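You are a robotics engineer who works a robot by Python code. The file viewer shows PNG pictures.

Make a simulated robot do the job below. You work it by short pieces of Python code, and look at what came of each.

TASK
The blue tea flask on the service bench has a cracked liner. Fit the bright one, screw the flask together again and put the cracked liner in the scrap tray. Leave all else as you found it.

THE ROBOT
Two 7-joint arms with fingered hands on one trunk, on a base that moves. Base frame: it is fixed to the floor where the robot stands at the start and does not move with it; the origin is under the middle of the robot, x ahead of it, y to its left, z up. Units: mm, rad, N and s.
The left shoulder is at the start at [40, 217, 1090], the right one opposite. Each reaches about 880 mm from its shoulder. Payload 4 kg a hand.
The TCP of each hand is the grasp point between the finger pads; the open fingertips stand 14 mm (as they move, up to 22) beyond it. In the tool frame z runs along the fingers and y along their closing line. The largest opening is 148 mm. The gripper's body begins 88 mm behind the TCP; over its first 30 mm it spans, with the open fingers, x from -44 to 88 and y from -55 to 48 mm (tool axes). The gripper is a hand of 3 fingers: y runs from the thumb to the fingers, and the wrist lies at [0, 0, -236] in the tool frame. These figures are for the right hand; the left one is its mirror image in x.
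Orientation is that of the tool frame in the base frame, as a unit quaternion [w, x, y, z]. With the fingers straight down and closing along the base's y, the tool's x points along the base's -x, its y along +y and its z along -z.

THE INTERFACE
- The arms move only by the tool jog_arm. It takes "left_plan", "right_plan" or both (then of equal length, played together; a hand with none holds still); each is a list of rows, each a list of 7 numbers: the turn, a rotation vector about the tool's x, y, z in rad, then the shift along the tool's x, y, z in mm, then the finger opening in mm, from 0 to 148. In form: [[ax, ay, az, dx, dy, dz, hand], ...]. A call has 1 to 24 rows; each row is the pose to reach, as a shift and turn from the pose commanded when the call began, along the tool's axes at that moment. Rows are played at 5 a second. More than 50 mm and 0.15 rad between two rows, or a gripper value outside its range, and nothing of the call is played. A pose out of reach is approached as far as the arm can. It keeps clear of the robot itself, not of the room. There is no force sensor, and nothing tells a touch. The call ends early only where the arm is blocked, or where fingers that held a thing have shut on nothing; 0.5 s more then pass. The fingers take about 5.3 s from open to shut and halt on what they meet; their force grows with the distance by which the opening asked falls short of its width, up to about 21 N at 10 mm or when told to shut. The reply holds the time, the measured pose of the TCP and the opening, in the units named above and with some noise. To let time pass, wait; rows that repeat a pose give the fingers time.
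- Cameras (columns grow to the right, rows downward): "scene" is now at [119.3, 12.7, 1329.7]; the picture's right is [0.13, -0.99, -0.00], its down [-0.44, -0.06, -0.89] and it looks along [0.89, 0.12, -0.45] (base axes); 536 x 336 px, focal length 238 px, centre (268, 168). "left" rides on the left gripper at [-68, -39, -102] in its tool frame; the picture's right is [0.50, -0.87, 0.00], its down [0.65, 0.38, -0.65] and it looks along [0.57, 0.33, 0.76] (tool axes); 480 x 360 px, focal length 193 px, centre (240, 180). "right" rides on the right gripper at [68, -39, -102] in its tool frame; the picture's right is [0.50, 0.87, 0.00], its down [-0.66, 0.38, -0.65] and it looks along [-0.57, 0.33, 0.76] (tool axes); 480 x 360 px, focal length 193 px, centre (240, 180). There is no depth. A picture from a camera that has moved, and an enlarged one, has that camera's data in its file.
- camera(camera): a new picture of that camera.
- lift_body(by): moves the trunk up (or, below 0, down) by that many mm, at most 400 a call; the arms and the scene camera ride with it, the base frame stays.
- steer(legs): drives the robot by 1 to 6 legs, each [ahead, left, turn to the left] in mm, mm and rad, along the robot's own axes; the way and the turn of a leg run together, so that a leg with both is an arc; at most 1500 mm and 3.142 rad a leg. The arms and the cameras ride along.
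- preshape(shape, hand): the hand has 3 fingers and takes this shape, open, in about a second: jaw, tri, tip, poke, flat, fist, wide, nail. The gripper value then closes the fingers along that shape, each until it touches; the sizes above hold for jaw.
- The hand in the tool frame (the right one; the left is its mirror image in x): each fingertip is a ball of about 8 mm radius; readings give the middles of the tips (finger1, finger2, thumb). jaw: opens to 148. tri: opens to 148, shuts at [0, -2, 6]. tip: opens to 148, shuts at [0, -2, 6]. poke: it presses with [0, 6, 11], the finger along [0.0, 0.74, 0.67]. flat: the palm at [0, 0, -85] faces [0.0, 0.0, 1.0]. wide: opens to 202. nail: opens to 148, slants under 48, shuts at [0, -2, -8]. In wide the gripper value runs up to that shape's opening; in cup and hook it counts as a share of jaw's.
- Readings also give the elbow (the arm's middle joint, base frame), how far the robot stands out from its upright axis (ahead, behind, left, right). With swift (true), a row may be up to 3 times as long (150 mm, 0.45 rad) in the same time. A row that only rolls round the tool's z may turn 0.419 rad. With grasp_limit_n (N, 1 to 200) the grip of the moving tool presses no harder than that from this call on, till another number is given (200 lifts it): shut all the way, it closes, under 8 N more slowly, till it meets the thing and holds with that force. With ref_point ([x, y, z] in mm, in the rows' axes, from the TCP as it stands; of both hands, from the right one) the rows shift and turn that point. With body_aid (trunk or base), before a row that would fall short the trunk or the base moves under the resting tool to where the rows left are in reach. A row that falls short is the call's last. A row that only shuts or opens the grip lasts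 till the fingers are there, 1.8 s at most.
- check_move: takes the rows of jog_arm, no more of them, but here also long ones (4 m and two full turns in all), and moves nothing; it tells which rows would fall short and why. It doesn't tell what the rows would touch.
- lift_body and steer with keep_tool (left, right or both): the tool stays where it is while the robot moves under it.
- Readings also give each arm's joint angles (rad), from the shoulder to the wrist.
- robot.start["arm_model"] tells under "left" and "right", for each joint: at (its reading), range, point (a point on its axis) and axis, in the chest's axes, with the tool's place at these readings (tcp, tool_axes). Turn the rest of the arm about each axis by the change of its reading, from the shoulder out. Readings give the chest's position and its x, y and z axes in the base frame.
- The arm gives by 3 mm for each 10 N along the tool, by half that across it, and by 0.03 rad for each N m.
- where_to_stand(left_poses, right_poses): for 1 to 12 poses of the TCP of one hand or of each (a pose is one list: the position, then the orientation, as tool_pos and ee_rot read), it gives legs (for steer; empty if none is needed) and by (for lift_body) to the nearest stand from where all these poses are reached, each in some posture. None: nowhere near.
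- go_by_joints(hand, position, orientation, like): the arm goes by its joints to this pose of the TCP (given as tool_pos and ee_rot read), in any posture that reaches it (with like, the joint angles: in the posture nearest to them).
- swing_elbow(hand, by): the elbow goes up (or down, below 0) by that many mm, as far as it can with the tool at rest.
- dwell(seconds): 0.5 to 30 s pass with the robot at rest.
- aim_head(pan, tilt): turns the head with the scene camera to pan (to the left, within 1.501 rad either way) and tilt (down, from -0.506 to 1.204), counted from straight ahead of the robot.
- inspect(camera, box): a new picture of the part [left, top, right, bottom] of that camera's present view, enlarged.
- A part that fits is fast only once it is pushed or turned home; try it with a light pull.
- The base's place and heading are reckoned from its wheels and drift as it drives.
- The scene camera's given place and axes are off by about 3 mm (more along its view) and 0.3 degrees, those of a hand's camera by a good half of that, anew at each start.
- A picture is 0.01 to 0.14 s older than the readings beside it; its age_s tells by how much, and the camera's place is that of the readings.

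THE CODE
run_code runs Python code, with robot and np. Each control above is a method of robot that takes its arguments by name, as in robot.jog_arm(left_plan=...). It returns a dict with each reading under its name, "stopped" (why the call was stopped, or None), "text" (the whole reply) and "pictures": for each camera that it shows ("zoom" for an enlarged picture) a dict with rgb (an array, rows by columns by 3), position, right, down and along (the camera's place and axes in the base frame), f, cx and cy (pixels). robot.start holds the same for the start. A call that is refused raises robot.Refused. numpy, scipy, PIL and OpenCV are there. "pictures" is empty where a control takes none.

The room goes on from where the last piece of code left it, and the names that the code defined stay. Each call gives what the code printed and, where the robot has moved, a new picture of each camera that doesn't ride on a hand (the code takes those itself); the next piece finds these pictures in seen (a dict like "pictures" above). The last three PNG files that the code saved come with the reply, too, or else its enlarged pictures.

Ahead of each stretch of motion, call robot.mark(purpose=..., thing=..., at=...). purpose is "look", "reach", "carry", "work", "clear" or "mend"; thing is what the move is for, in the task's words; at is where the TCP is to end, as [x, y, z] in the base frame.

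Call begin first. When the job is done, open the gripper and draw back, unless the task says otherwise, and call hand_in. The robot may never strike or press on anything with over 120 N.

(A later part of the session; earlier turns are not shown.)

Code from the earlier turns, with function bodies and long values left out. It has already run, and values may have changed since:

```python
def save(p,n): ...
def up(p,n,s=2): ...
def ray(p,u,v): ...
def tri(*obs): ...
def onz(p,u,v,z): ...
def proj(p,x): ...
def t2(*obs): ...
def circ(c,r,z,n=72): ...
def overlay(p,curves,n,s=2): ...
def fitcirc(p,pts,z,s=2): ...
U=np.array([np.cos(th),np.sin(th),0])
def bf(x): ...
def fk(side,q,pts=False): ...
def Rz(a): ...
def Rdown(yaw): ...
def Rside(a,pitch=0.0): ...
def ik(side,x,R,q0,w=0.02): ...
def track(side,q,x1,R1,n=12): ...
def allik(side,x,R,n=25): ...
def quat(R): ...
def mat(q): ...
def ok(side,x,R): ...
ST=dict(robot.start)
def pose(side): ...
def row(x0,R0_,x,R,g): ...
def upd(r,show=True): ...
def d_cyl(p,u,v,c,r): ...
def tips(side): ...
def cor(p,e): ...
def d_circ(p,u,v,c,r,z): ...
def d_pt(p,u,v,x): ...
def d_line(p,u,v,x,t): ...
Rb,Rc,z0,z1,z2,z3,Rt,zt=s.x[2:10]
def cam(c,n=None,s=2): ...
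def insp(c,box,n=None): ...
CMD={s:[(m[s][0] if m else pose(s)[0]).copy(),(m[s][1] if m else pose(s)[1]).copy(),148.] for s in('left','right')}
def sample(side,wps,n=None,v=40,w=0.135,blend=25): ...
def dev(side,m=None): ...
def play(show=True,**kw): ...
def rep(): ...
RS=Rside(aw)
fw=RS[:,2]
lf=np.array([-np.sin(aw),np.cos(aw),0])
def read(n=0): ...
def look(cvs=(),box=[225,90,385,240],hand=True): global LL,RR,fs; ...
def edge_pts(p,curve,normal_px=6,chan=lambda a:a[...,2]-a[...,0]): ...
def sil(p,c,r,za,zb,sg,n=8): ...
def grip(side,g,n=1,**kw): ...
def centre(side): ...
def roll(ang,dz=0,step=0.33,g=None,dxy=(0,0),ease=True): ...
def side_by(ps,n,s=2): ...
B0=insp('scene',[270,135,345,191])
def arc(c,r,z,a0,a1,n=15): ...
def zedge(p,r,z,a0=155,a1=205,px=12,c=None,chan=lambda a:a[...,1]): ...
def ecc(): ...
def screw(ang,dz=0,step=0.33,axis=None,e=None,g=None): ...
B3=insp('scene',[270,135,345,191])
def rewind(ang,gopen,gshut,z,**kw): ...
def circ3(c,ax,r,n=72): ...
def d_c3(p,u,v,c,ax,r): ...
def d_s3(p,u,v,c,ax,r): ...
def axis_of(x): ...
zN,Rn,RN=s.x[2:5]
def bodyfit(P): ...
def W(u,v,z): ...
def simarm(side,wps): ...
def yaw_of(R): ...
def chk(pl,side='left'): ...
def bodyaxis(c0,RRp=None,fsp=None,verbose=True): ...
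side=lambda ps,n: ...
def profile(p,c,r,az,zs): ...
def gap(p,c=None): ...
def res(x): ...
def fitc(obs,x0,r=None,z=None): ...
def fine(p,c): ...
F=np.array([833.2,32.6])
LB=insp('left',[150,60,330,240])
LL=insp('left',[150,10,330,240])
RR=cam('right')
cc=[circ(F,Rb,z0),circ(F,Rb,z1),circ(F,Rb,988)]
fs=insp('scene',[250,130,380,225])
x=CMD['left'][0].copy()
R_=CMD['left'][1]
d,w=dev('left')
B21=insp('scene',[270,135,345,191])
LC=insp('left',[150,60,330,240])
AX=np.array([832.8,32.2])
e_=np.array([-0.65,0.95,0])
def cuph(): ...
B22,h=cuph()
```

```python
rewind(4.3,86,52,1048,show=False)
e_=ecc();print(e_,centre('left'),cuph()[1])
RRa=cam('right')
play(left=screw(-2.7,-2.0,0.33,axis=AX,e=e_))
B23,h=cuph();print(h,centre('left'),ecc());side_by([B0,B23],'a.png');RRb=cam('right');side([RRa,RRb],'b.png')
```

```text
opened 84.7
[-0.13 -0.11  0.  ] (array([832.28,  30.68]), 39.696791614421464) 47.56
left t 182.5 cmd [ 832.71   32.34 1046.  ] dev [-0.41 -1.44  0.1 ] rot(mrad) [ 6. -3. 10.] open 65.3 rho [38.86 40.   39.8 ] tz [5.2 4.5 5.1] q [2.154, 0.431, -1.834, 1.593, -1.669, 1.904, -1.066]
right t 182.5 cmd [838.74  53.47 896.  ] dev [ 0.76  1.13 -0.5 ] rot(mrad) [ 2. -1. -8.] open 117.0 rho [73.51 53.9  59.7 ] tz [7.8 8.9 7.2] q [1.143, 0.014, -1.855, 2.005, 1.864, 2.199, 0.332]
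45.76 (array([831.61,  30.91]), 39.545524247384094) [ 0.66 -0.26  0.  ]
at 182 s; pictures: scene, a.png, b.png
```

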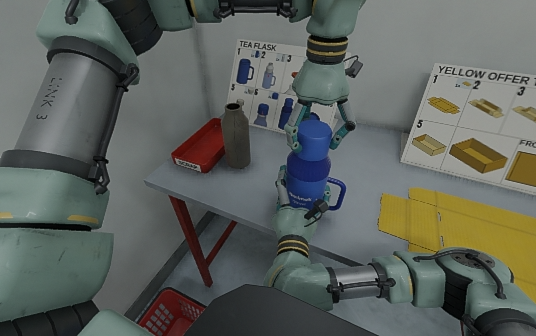

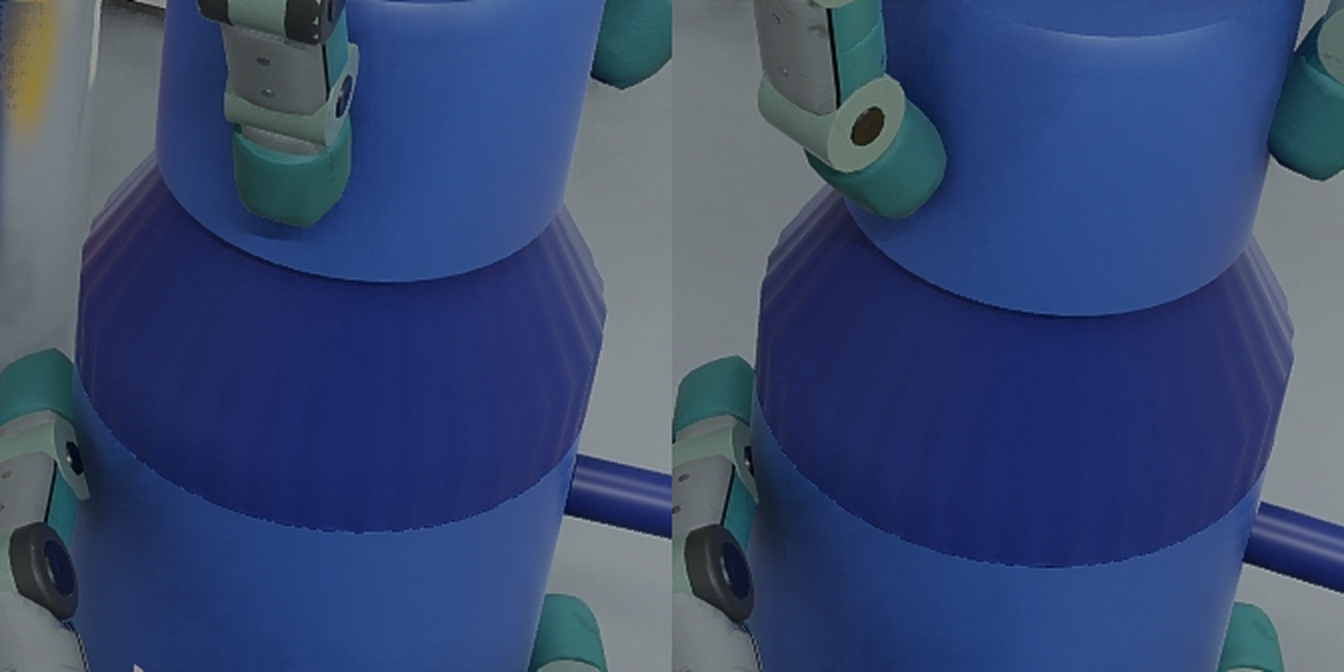

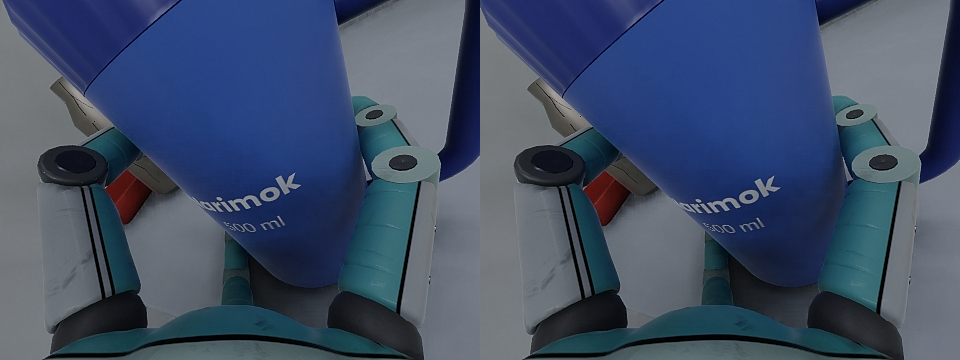

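```python
def logo(p):
    a=np.array(p['rgb']).astype(float)[160:215,240:320];m=a[...,0]>95;ys,xs=np.nonzero(m);return xs.max()+240,round(xs.mean(),1)
LD=insp('left',[150,0,330,240]);l0=logo(RRb);print(l0)
for k in range(3):
    play(left=screw(-0.15,-0.1,0.08,axis=AX-[0.4,0.8],e=e_))
    RRc=cam('right');l1=logo(RRc);B24,h=cuph();print(l1,h)
    if l0[0]-l1[0]>=4:break
LE=insp('left',[150,0,330,240]);side([RRb,RRc],'b.png');side([LD,LE],'c.png');side_by([B0,B24],'a.png')
```

```text
(np.int64(299), np.float64(30.4))
left t 183.7 cmd [ 832.34   31.55 1045.9 ] dev [ 0.06 -0.75  0.3 ] rot(mrad) [ 5. -3. 17.] open 65.3 rho [39.5 40.  40. ] tz [5.1 4.5 6.6] q [2.157, 0.429, -1.84, 1.592, -1.665, 1.902, -1.21]
right t 183.7 cmd [838.74  53.47 896.  ] dev [ 0.96  1.13 -0.6 ] rot(mrad) [  0.   3. -13.] open 116.5 rho [72.7 53.9 59.7] tz [6.4 8.9 7.2] q [1.143, 0.014, -1.854, 2.005, 1.866, 2.201, 0.33]
(np.int64(297), np.float64(29.3)) 45.39
left t 185.0 cmd [ 832.36   31.56 1045.8 ] dev [-0.56  0.04  0.6 ] rot(mrad) [ 8. -1. 15.] open 65.0 rho [39.5  41.51 40.  ] tz [5.1 4.4 6.6] q [2.159, 0.426, -1.843, 1.588, -1.66, 1.901, -1.361]
right t 185.0 cmd [838.74  53.47 896.  ] dev [ 1.36 -0.87 -1.5 ] rot(mrad) [-1.  3. -9.] open 116.5 rho [72.01 53.67 59.7 ] tz [6.  8.7 7.2] q [1.143, 0.014, -1.854, 2.004, 1.871, 2.197, 0.333]
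(np.int64(280), np.float64(19.1)) 45.59
at 185 s; pictures: scene, b.png, c.png, a.png
```

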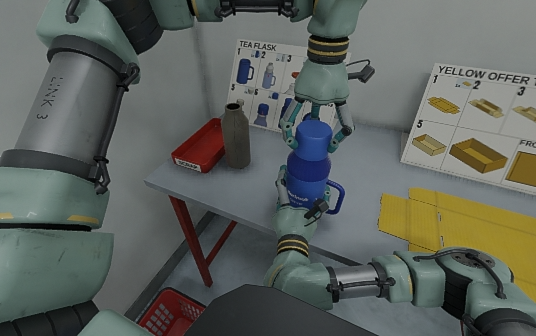

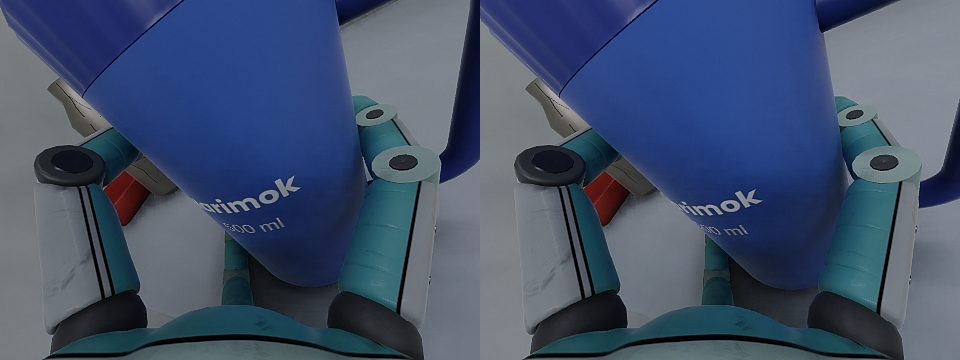

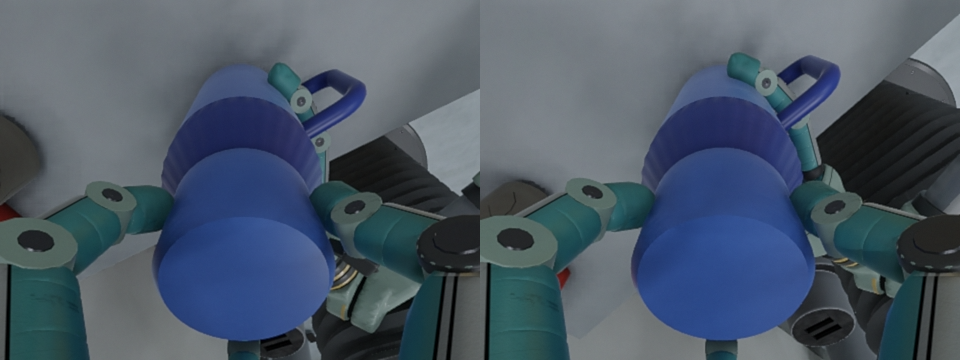

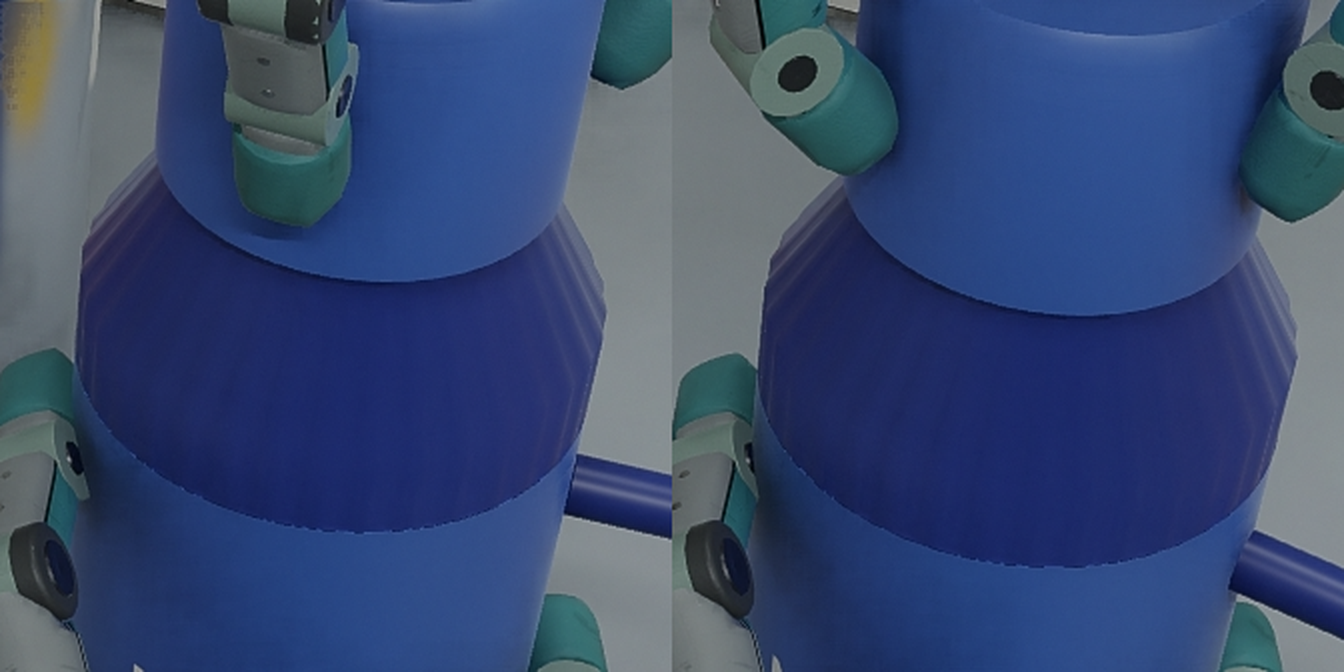

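```python
x=CMD['right'][0].copy()
xe=x-fw*72+[0,0,14]
robot.mark(purpose='clear',thing='tea flask body',at=[float(v) for v in xe])
play(right=[(x+[0,0,0],RS,130),(x+[0,0,0],RS,134),(x+[0,-0.3,3],RS,140),(x+[0,-0.6,7],RS,145),(x+[0,-0.6,7],RS,145)])
print(tips('right'),centre('left'))
LL=insp('left',[180,10,330,130],'a.png');fs=insp('scene',[250,150,380,235],'b.png');RR=cam('right','c.png')
```

```text
left t 187.1 cmd [ 832.36   31.56 1045.8 ] dev [-0.46  0.24  0.5 ] rot(mrad) [ 6. -2.  1.] open 65.0 rho [42.01 38.23 40.  ] tz [4.7 4.5 6.6] q [2.155, 0.428, -1.843, 1.59, -1.662, 1.897, -1.372]
right t 187.1 cmd [838.74  52.87 903.  ] dev [-0.34 -0.27 -0.5 ] rot(mrad) [ 5.  1. -0.] open 145.5 rho [80.85 80.82 81.2 ] tz [5.4 5.7 6.9] q [1.161, 0.017, -1.855, 2.025, 1.878, 2.203, 0.335]
[[839.34 -28.42 902.48]
 [846.27  92.98 832.7 ]
 [847.55  92.16 973.16]] (array([833.67,  30.55]), 40.083416764344)
at 187 s; pictures: scene, a.png, b.png, c.png
```

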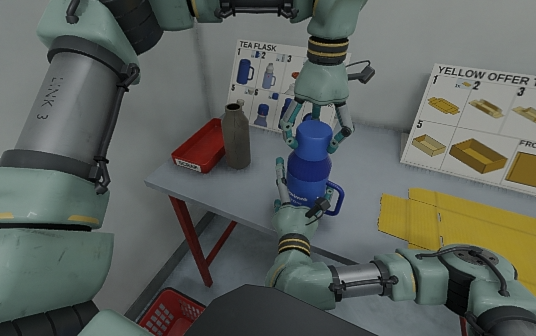

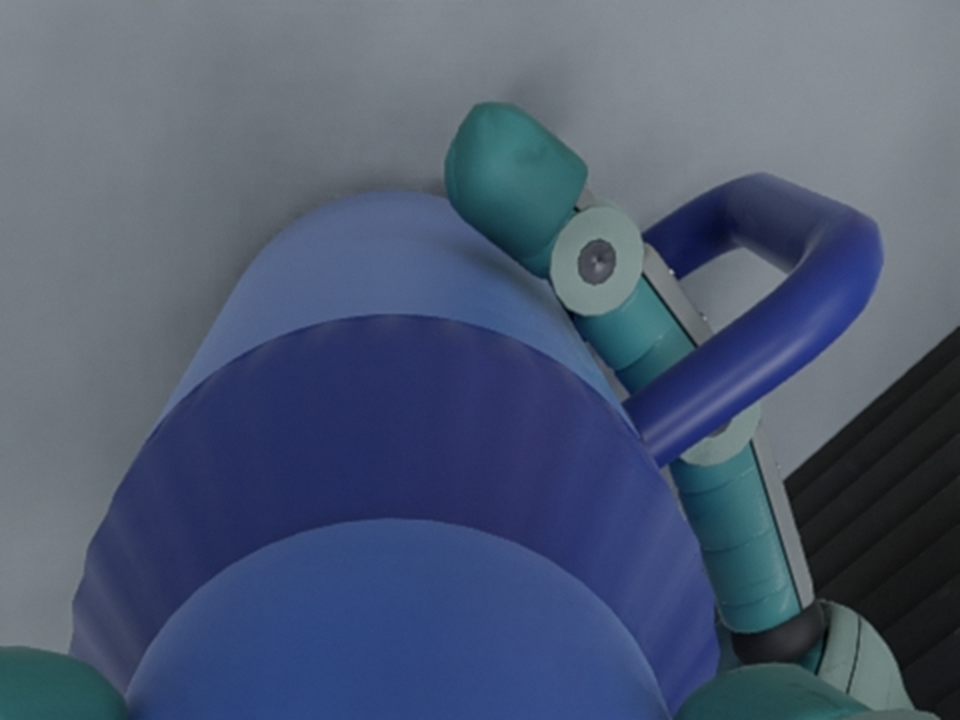

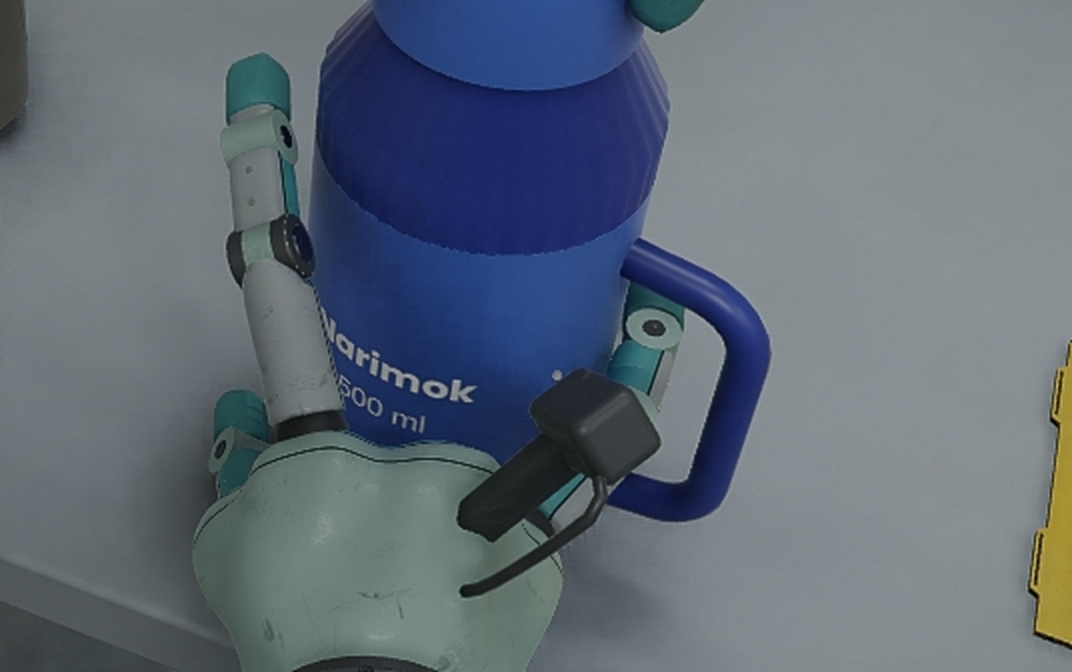

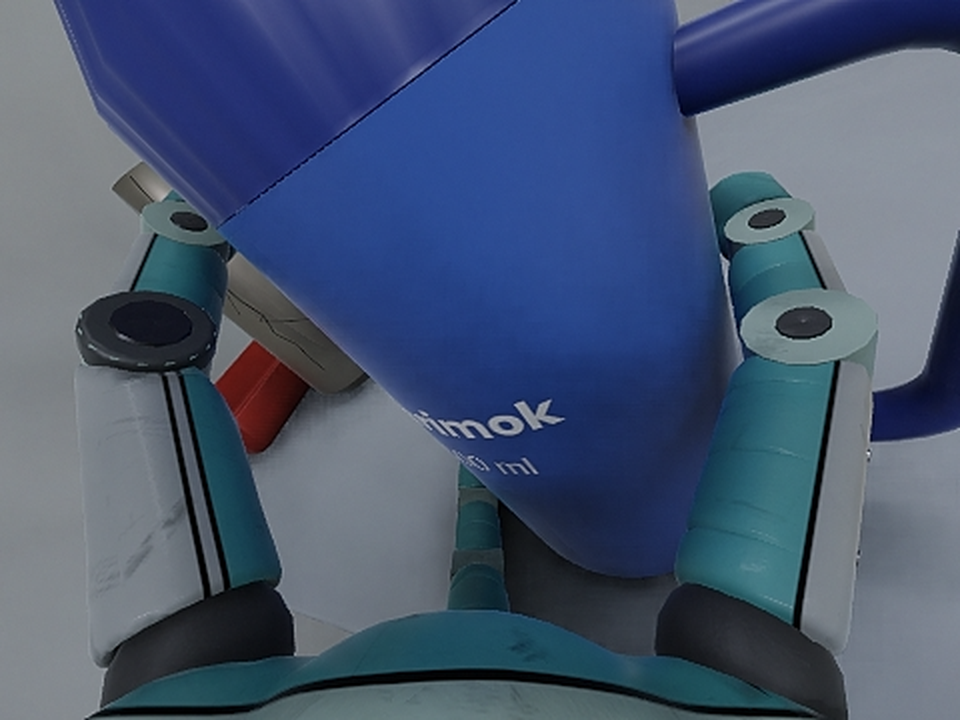

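```python
x=CMD['right'][0].copy()
pl=sample('right',[(x-fw*22,None,145),(x-fw*45+lf*4,None,145),(x-fw*74+lf*8+[0,0,10],None,145)],v=14,blend=10)
play(right=chk(pl,'right'))
x=CMD['left'][0].copy()
robot.mark(purpose='clear',thing='flask cup',at=[float(x[0]),float(x[1]),1098.])
grip('left',88,2,show=False)
Po=np.array([1009.8,219.3,0])
robot.mark(purpose='reach',thing='cracked liner',at=[1009.8,219.3,1011.])
wp=[(x+[0,0,54],Rdown(-0.58),88),(Po+[-25,-25,1098],Rdown(-0.05),70),(Po+[0,0,1070],Rdown(0),68),(Po+[0,0,1042],None,68)]
play(left=chk(sample('left',wp,v=28,blend=18)))
B15=insp('scene',[195,80,285,136]);L18=insp('left',[170,30,310,200])
cn=[circ(Po,Rn,zN),circ(Po,17.5,zN),circ(Po,RN,zN-46)]
overlay(B15,cn,'a.png');overlay(L18,cn,'b.png');Pt=W(842,694,0);fs=insp('scene',[150,95,380,240]);overlay(fs,[circ(Pt,RN,859.4),circ(Pt,RN,823)],'c.png')
```

```text
left t 189.0 cmd [ 832.36   31.56 1045.8 ] dev [-0.56  0.24  0.6 ] rot(mrad) [ 6. -2.  1.] open 64.7 rho [40.62 38.87 40.  ] tz [5.  5.9 6.6] q [2.157, 0.426, -1.845, 1.587, -1.66, 1.899, -1.375]
right t 189.0 cmd [765.29  64.91 913.  ] dev [ 0.81  2.49 -0.1 ] rot(mrad) [2. 2. 0.] open 145.5 rho [80.85 80.82 81.2 ] tz [5.4 5.7 6.9] q [0.96, 0.007, -1.789, 2.225, 1.515, 2.438, -0.108]
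left t 193.7 cmd [1009.8  219.3 1042. ] dev [1.3 1.3 1. ] rot(mrad) [ 4. -2.  0.] open 68.2 rho [42.6  41.28 43.3 ] tz [5.9 5.6 5.9] q [2.147, 0.616, -2.117, 1.038, -1.766, 2.023, -1.562]
right t 193.7 cmd [765.29  64.91 913.  ] dev [0.51 0.29 0.5 ] rot(mrad) [ 6.  3. -2.] open 145.5 rho [80.85 80.82 81.2 ] tz [5.4 5.7 6.9] q [0.96, 0.009, -1.787, 2.231, 1.511, 2.438, -0.11]
at 194 s; pictures: scene, a.png, b.png, c.png
```

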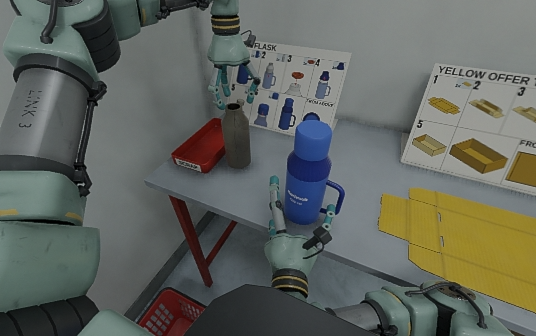

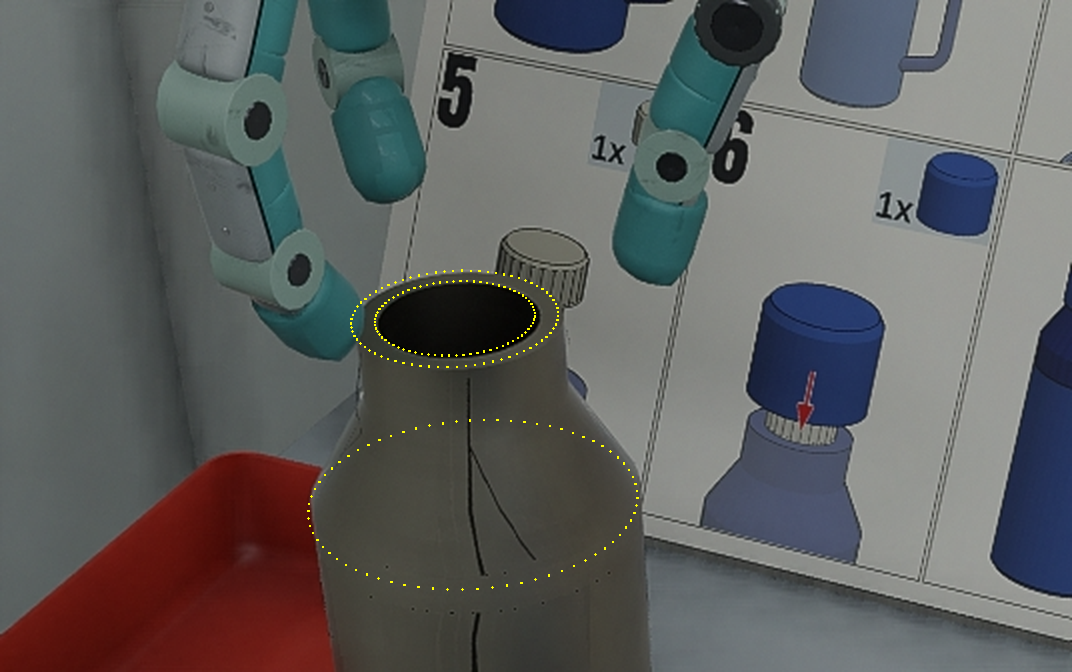

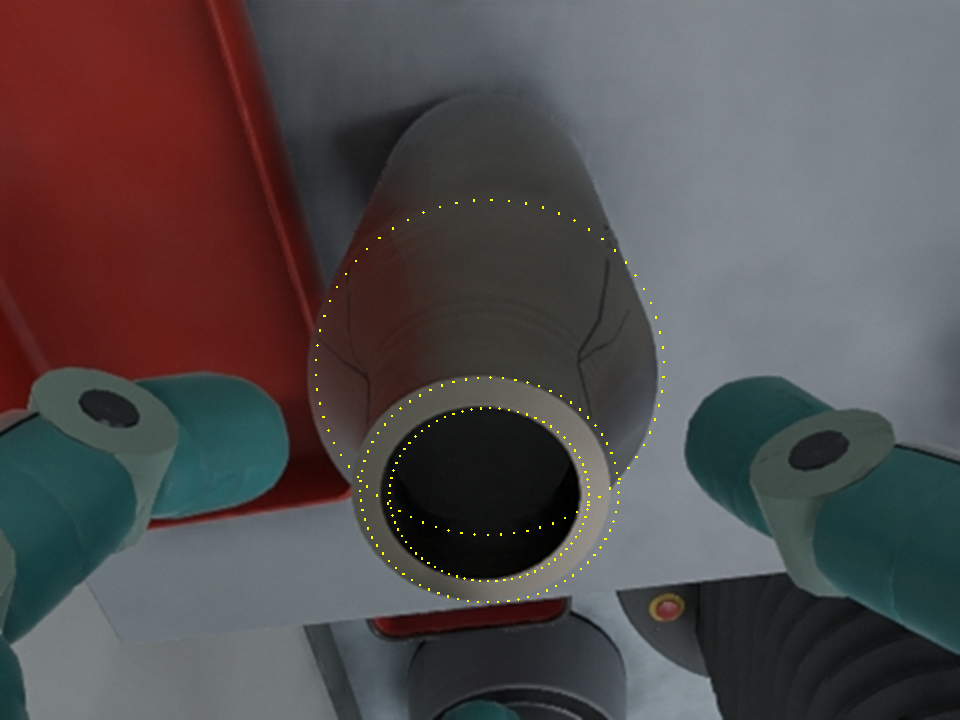

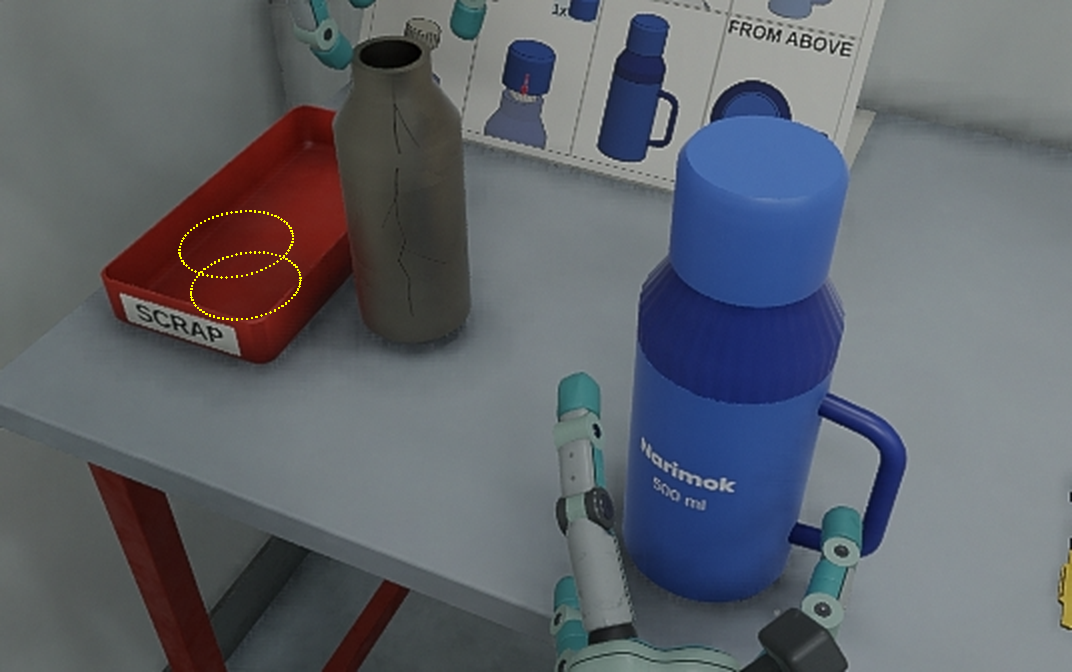

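```python
play(left=sample('left',[(Po+[0,0.3,1010.5],None,62)],v=14),show=False)
grip('left',28,2,grasp_limit_n=16);print(centre('left'),ecc());L10=insp('left',[170,10,310,230]);zg=ST['left_tool_pos'][2]
Pt=W(846,694,0)
robot.mark(purpose='carry',thing='cracked liner',at=[float(Pt[0]),float(Pt[1]),1013.])
x=CMD['left'][0].copy();R_=CMD['left'][1]
wp=[(x+[0,0,60],None,None),(Pt+[0,0,1070.5],None,None),(Pt+[0,0,1020],None,None)]
play(left=chk(sample('left',wp,v=18,blend=14)))
L11=insp('left',[170,10,310,230]);side([L10,L11],'b.png');fs=insp('scene',[140,80,290,190]);overlay(fs,[circ(Pt,RN,842.5)],'a.png')
```

```text
left t 197.3 cmd [1009.8  219.6 1010.5] dev [-1.1  0.3  0. ] rot(mrad) [ 4. -2.  0.] open 38.9 rho [27.28 28.23 27.7 ] tz [6.6 5.9 5.9] q [2.096, 0.656, -2.089, 1.117, -1.77, 1.944, -1.477]
right t 197.3 cmd [765.29  64.91 913.  ] dev [0.61 0.29 0.4 ] rot(mrad) [ 6.  3. -2.] open 145.5 rho [80.85 80.82 81.2 ] tz [5.4 5.7 6.9] q [0.958, 0.009, -1.787, 2.231, 1.511, 2.438, -0.11]
(array([1008.16,  219.95]), 27.742328280150552) [0.55 0.03 0.  ]
left t 200.9 cmd [1039.71  341.11 1020.  ] dev [-0.91  0.89  2.7 ] rot(mrad) [ 4. -2.  0.] open 38.9 rho [27.88 27.65 27.7 ] tz [6.3 5.5 5.9] q [2.122, 0.766, -2.164, 0.892, -1.85, 2.047, -1.859]
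right t 200.9 cmd [765.29  64.91 913.  ] dev [0.71 0.29 0.4 ] rot(mrad) [ 6.  3. -2.] open 145.5 rho [80.85 80.82 81.2 ] tz [5.4 5.7 6.9] q [0.96, 0.01, -1.787, 2.232, 1.511, 2.438, -0.11]
at 201 s; pictures: scene, b.png, a.png
```

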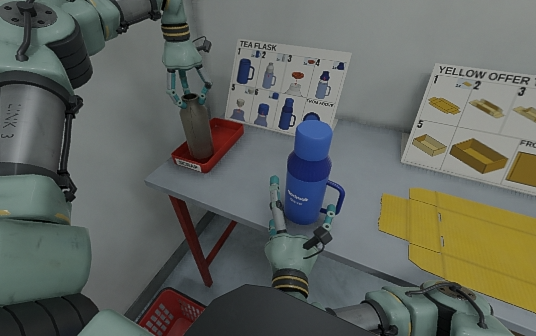

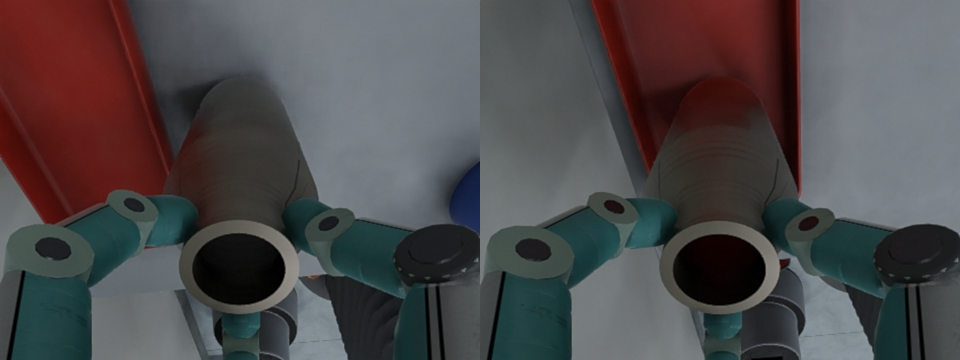

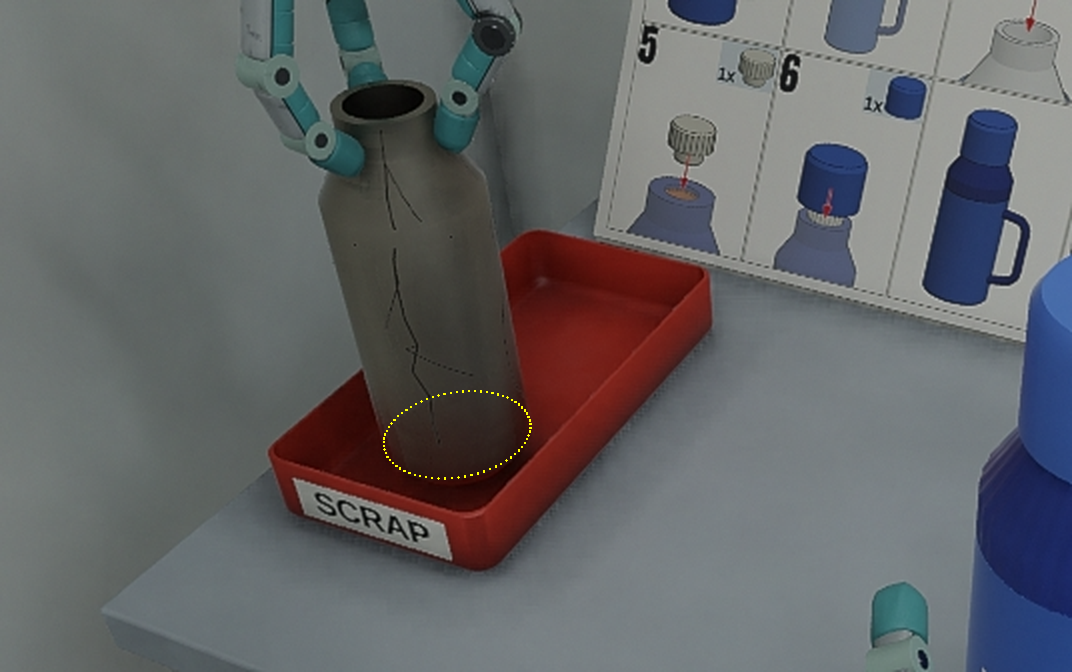

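```python
play(left=[(Pt+[0,0,z],R_,28) for z in (1018,1015.5,1013.5,1012)])
L12=insp('left',[170,10,310,230]);side([L11,L12],'b.png');fs=insp('scene',[140,80,290,190]);overlay(fs,[circ(Pt,RN,836),circ(Pt,Rn,zN+3)],'a.png')
```

```text
left t 202.0 cmd [1039.71  341.11 1012.  ] dev [0.39 0.59 1.9 ] rot(mrad) [ 4. -2.  0.] open 39.3 rho [27.41 28.22 27.7 ] tz [5.7 6.4 5.9] q [2.108, 0.773, -2.155, 0.904, -1.847, 2.03, -1.843]
right t 202.0 cmd [765.29  64.91 913.  ] dev [0.71 0.39 0.4 ] rot(mrad) [ 6.  3. -2.] open 145.5 rho [80.85 80.82 81.2 ] tz [5.4 5.7 6.9] q [0.96, 0.01, -1.787, 2.231, 1.511, 2.438, -0.11]
at 202 s; pictures: scene, b.png, a.png
```

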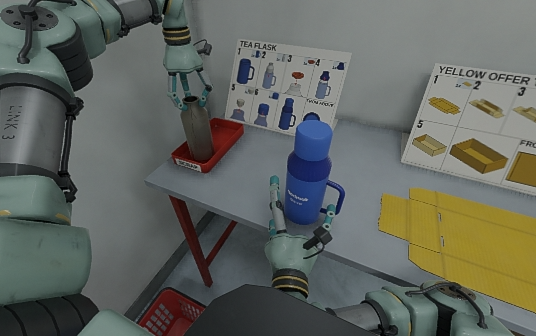

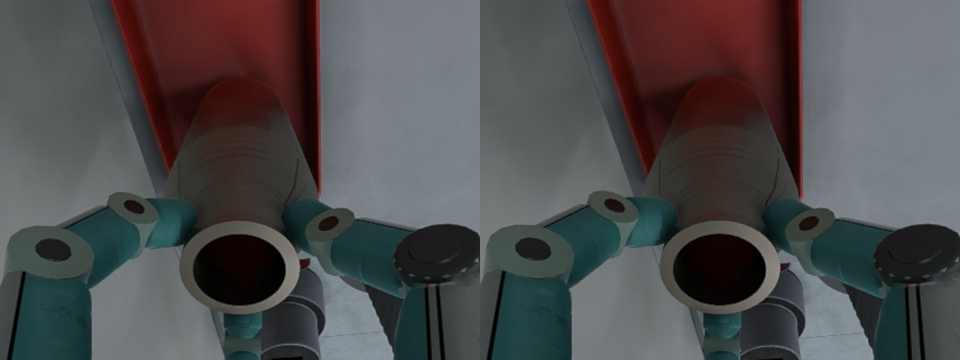

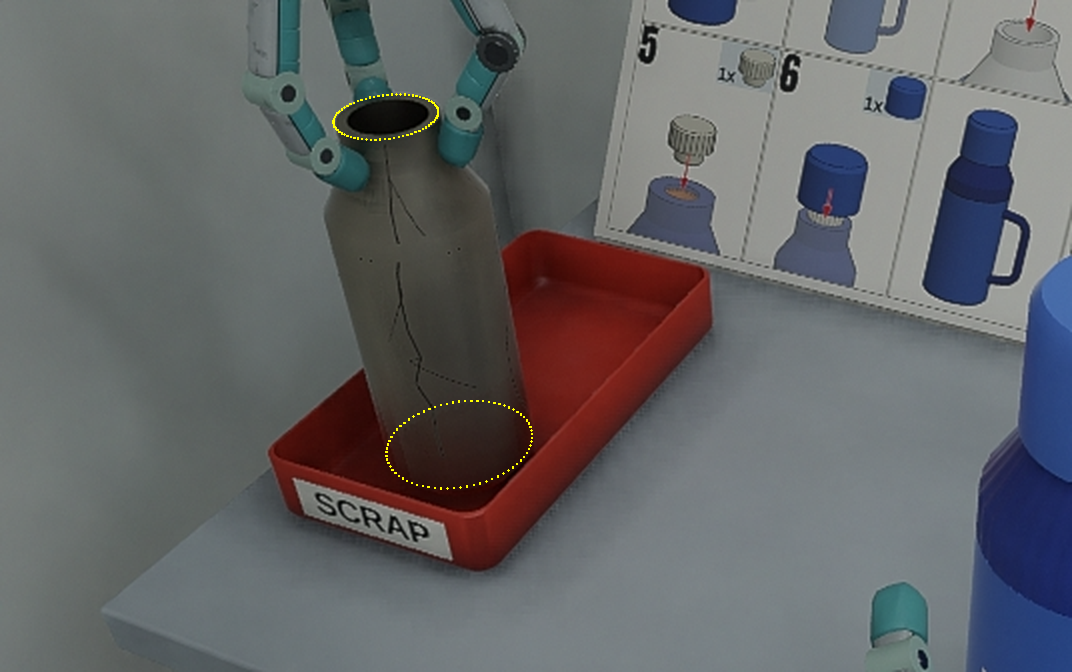

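```python
xe=W(760,600,1110)
robot.mark(purpose='clear',thing='cracked liner',at=[float(v) for v in xe])
play(left=[(Pt+[0,0,1011],R_,28),(Pt+[0,0,1011],R_,72),(Pt+[0,0,1011],R_,72)],show=False)
play(left=chk(sample('left',[(Pt+[0,0,1060],None,80),(xe,None,100)],v=24,blend=16)))
xr=CMD['right'][0]-U*120
robot.mark(purpose='clear',thing='tea flask',at=[float(v) for v in xr])
upd(robot.steer(legs=[[-120,0,0]]))
fs=insp('scene',[130,60,400,230],'a.png');fz=insp('scene',[255,90,375,205],'b.png');RR=cam('right','c.png')
```

```text
left t 206.8 cmd [ 925.54  284.57 1110.  ] dev [-0.44 -1.37 -1.3 ] rot(mrad) [ 4. -2.  0.] open 99.0 rho [57.99 57.86 57.8 ] tz [6.1 6.  6. ] q [2.419, 0.838, -2.129, 1.4, -1.866, 2.224, -1.536]
right t 206.8 cmd [765.29  64.91 913.  ] dev [0.51 0.39 0.4 ] rot(mrad) [ 6.  3. -2.] open 145.5 rho [80.85 80.82 81.2 ] tz [5.4 5.7 6.9] q [0.96, 0.01, -1.787, 2.231, 1.515, 2.438, -0.106]
t 208.8 stopped None
left [812.2, 326.7, 1108.2] [0.0, 0.0, 1.0, 0.001] 99.2 [2.419, 0.838, -2.129, 1.395, -1.862, 2.227, -1.541]
right [654.0, 108.7, 912.6] [-0.337, 0.602, -0.373, 0.62] 145.5 [0.962, 0.01, -1.789, 2.229, 1.515, 2.436, -0.106]
at 209 s; pictures: scene, a.png, b.png, c.png
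```

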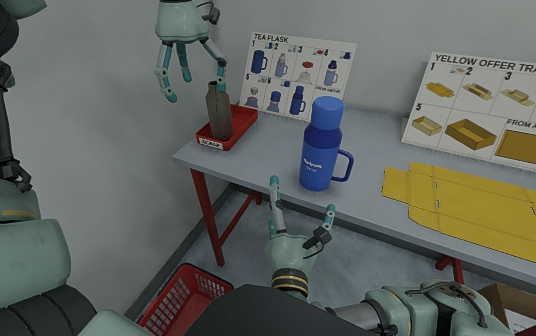

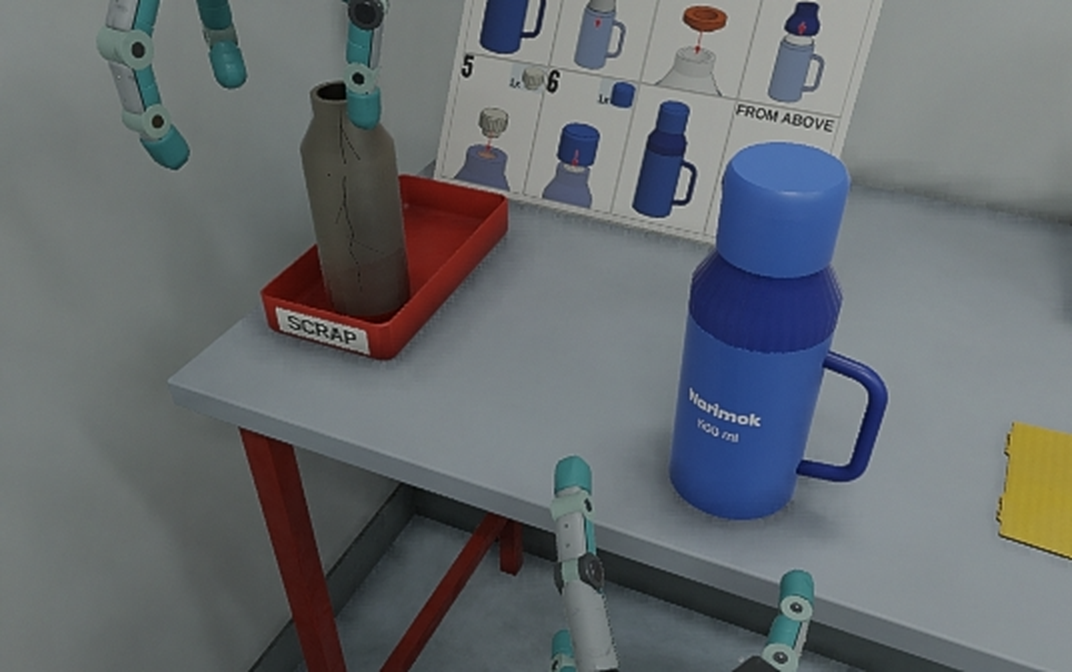

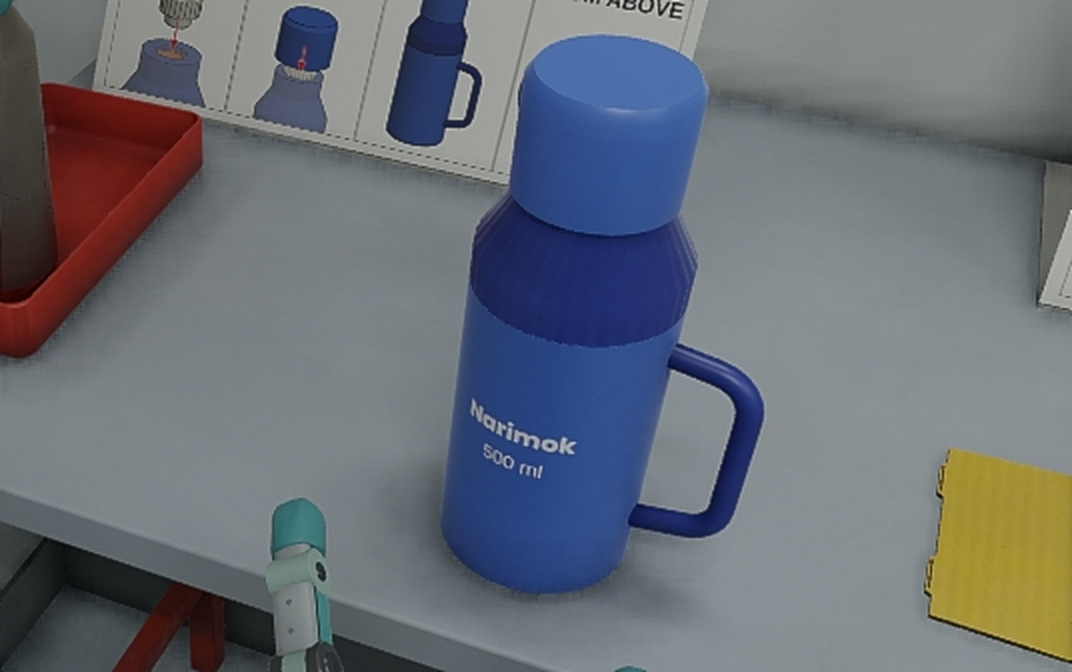

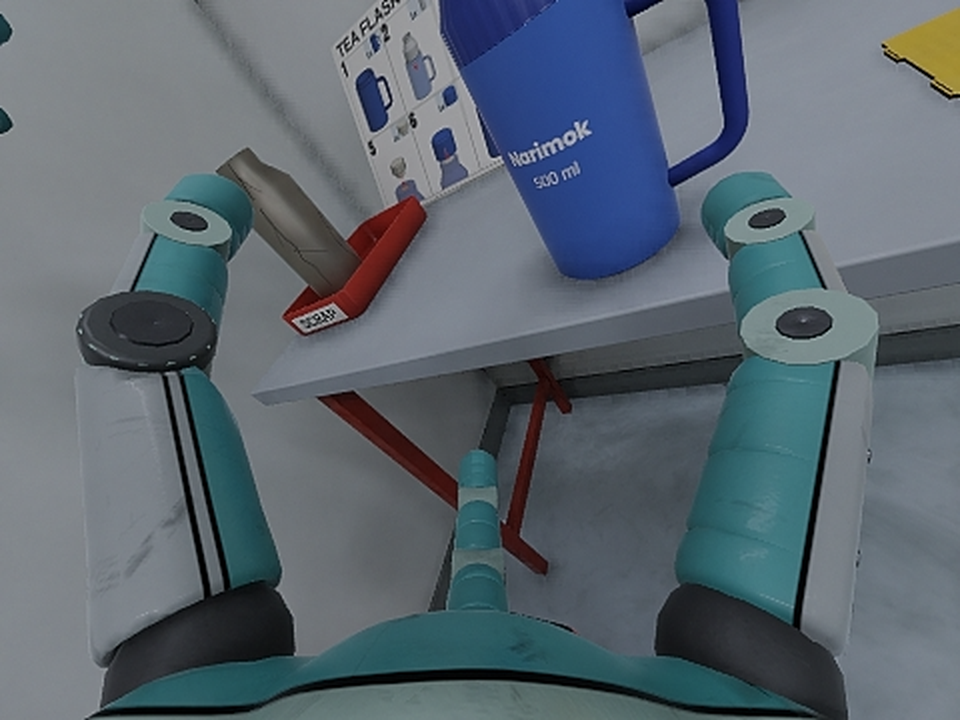

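Request:
hand_in()

```text
Handed in.
```

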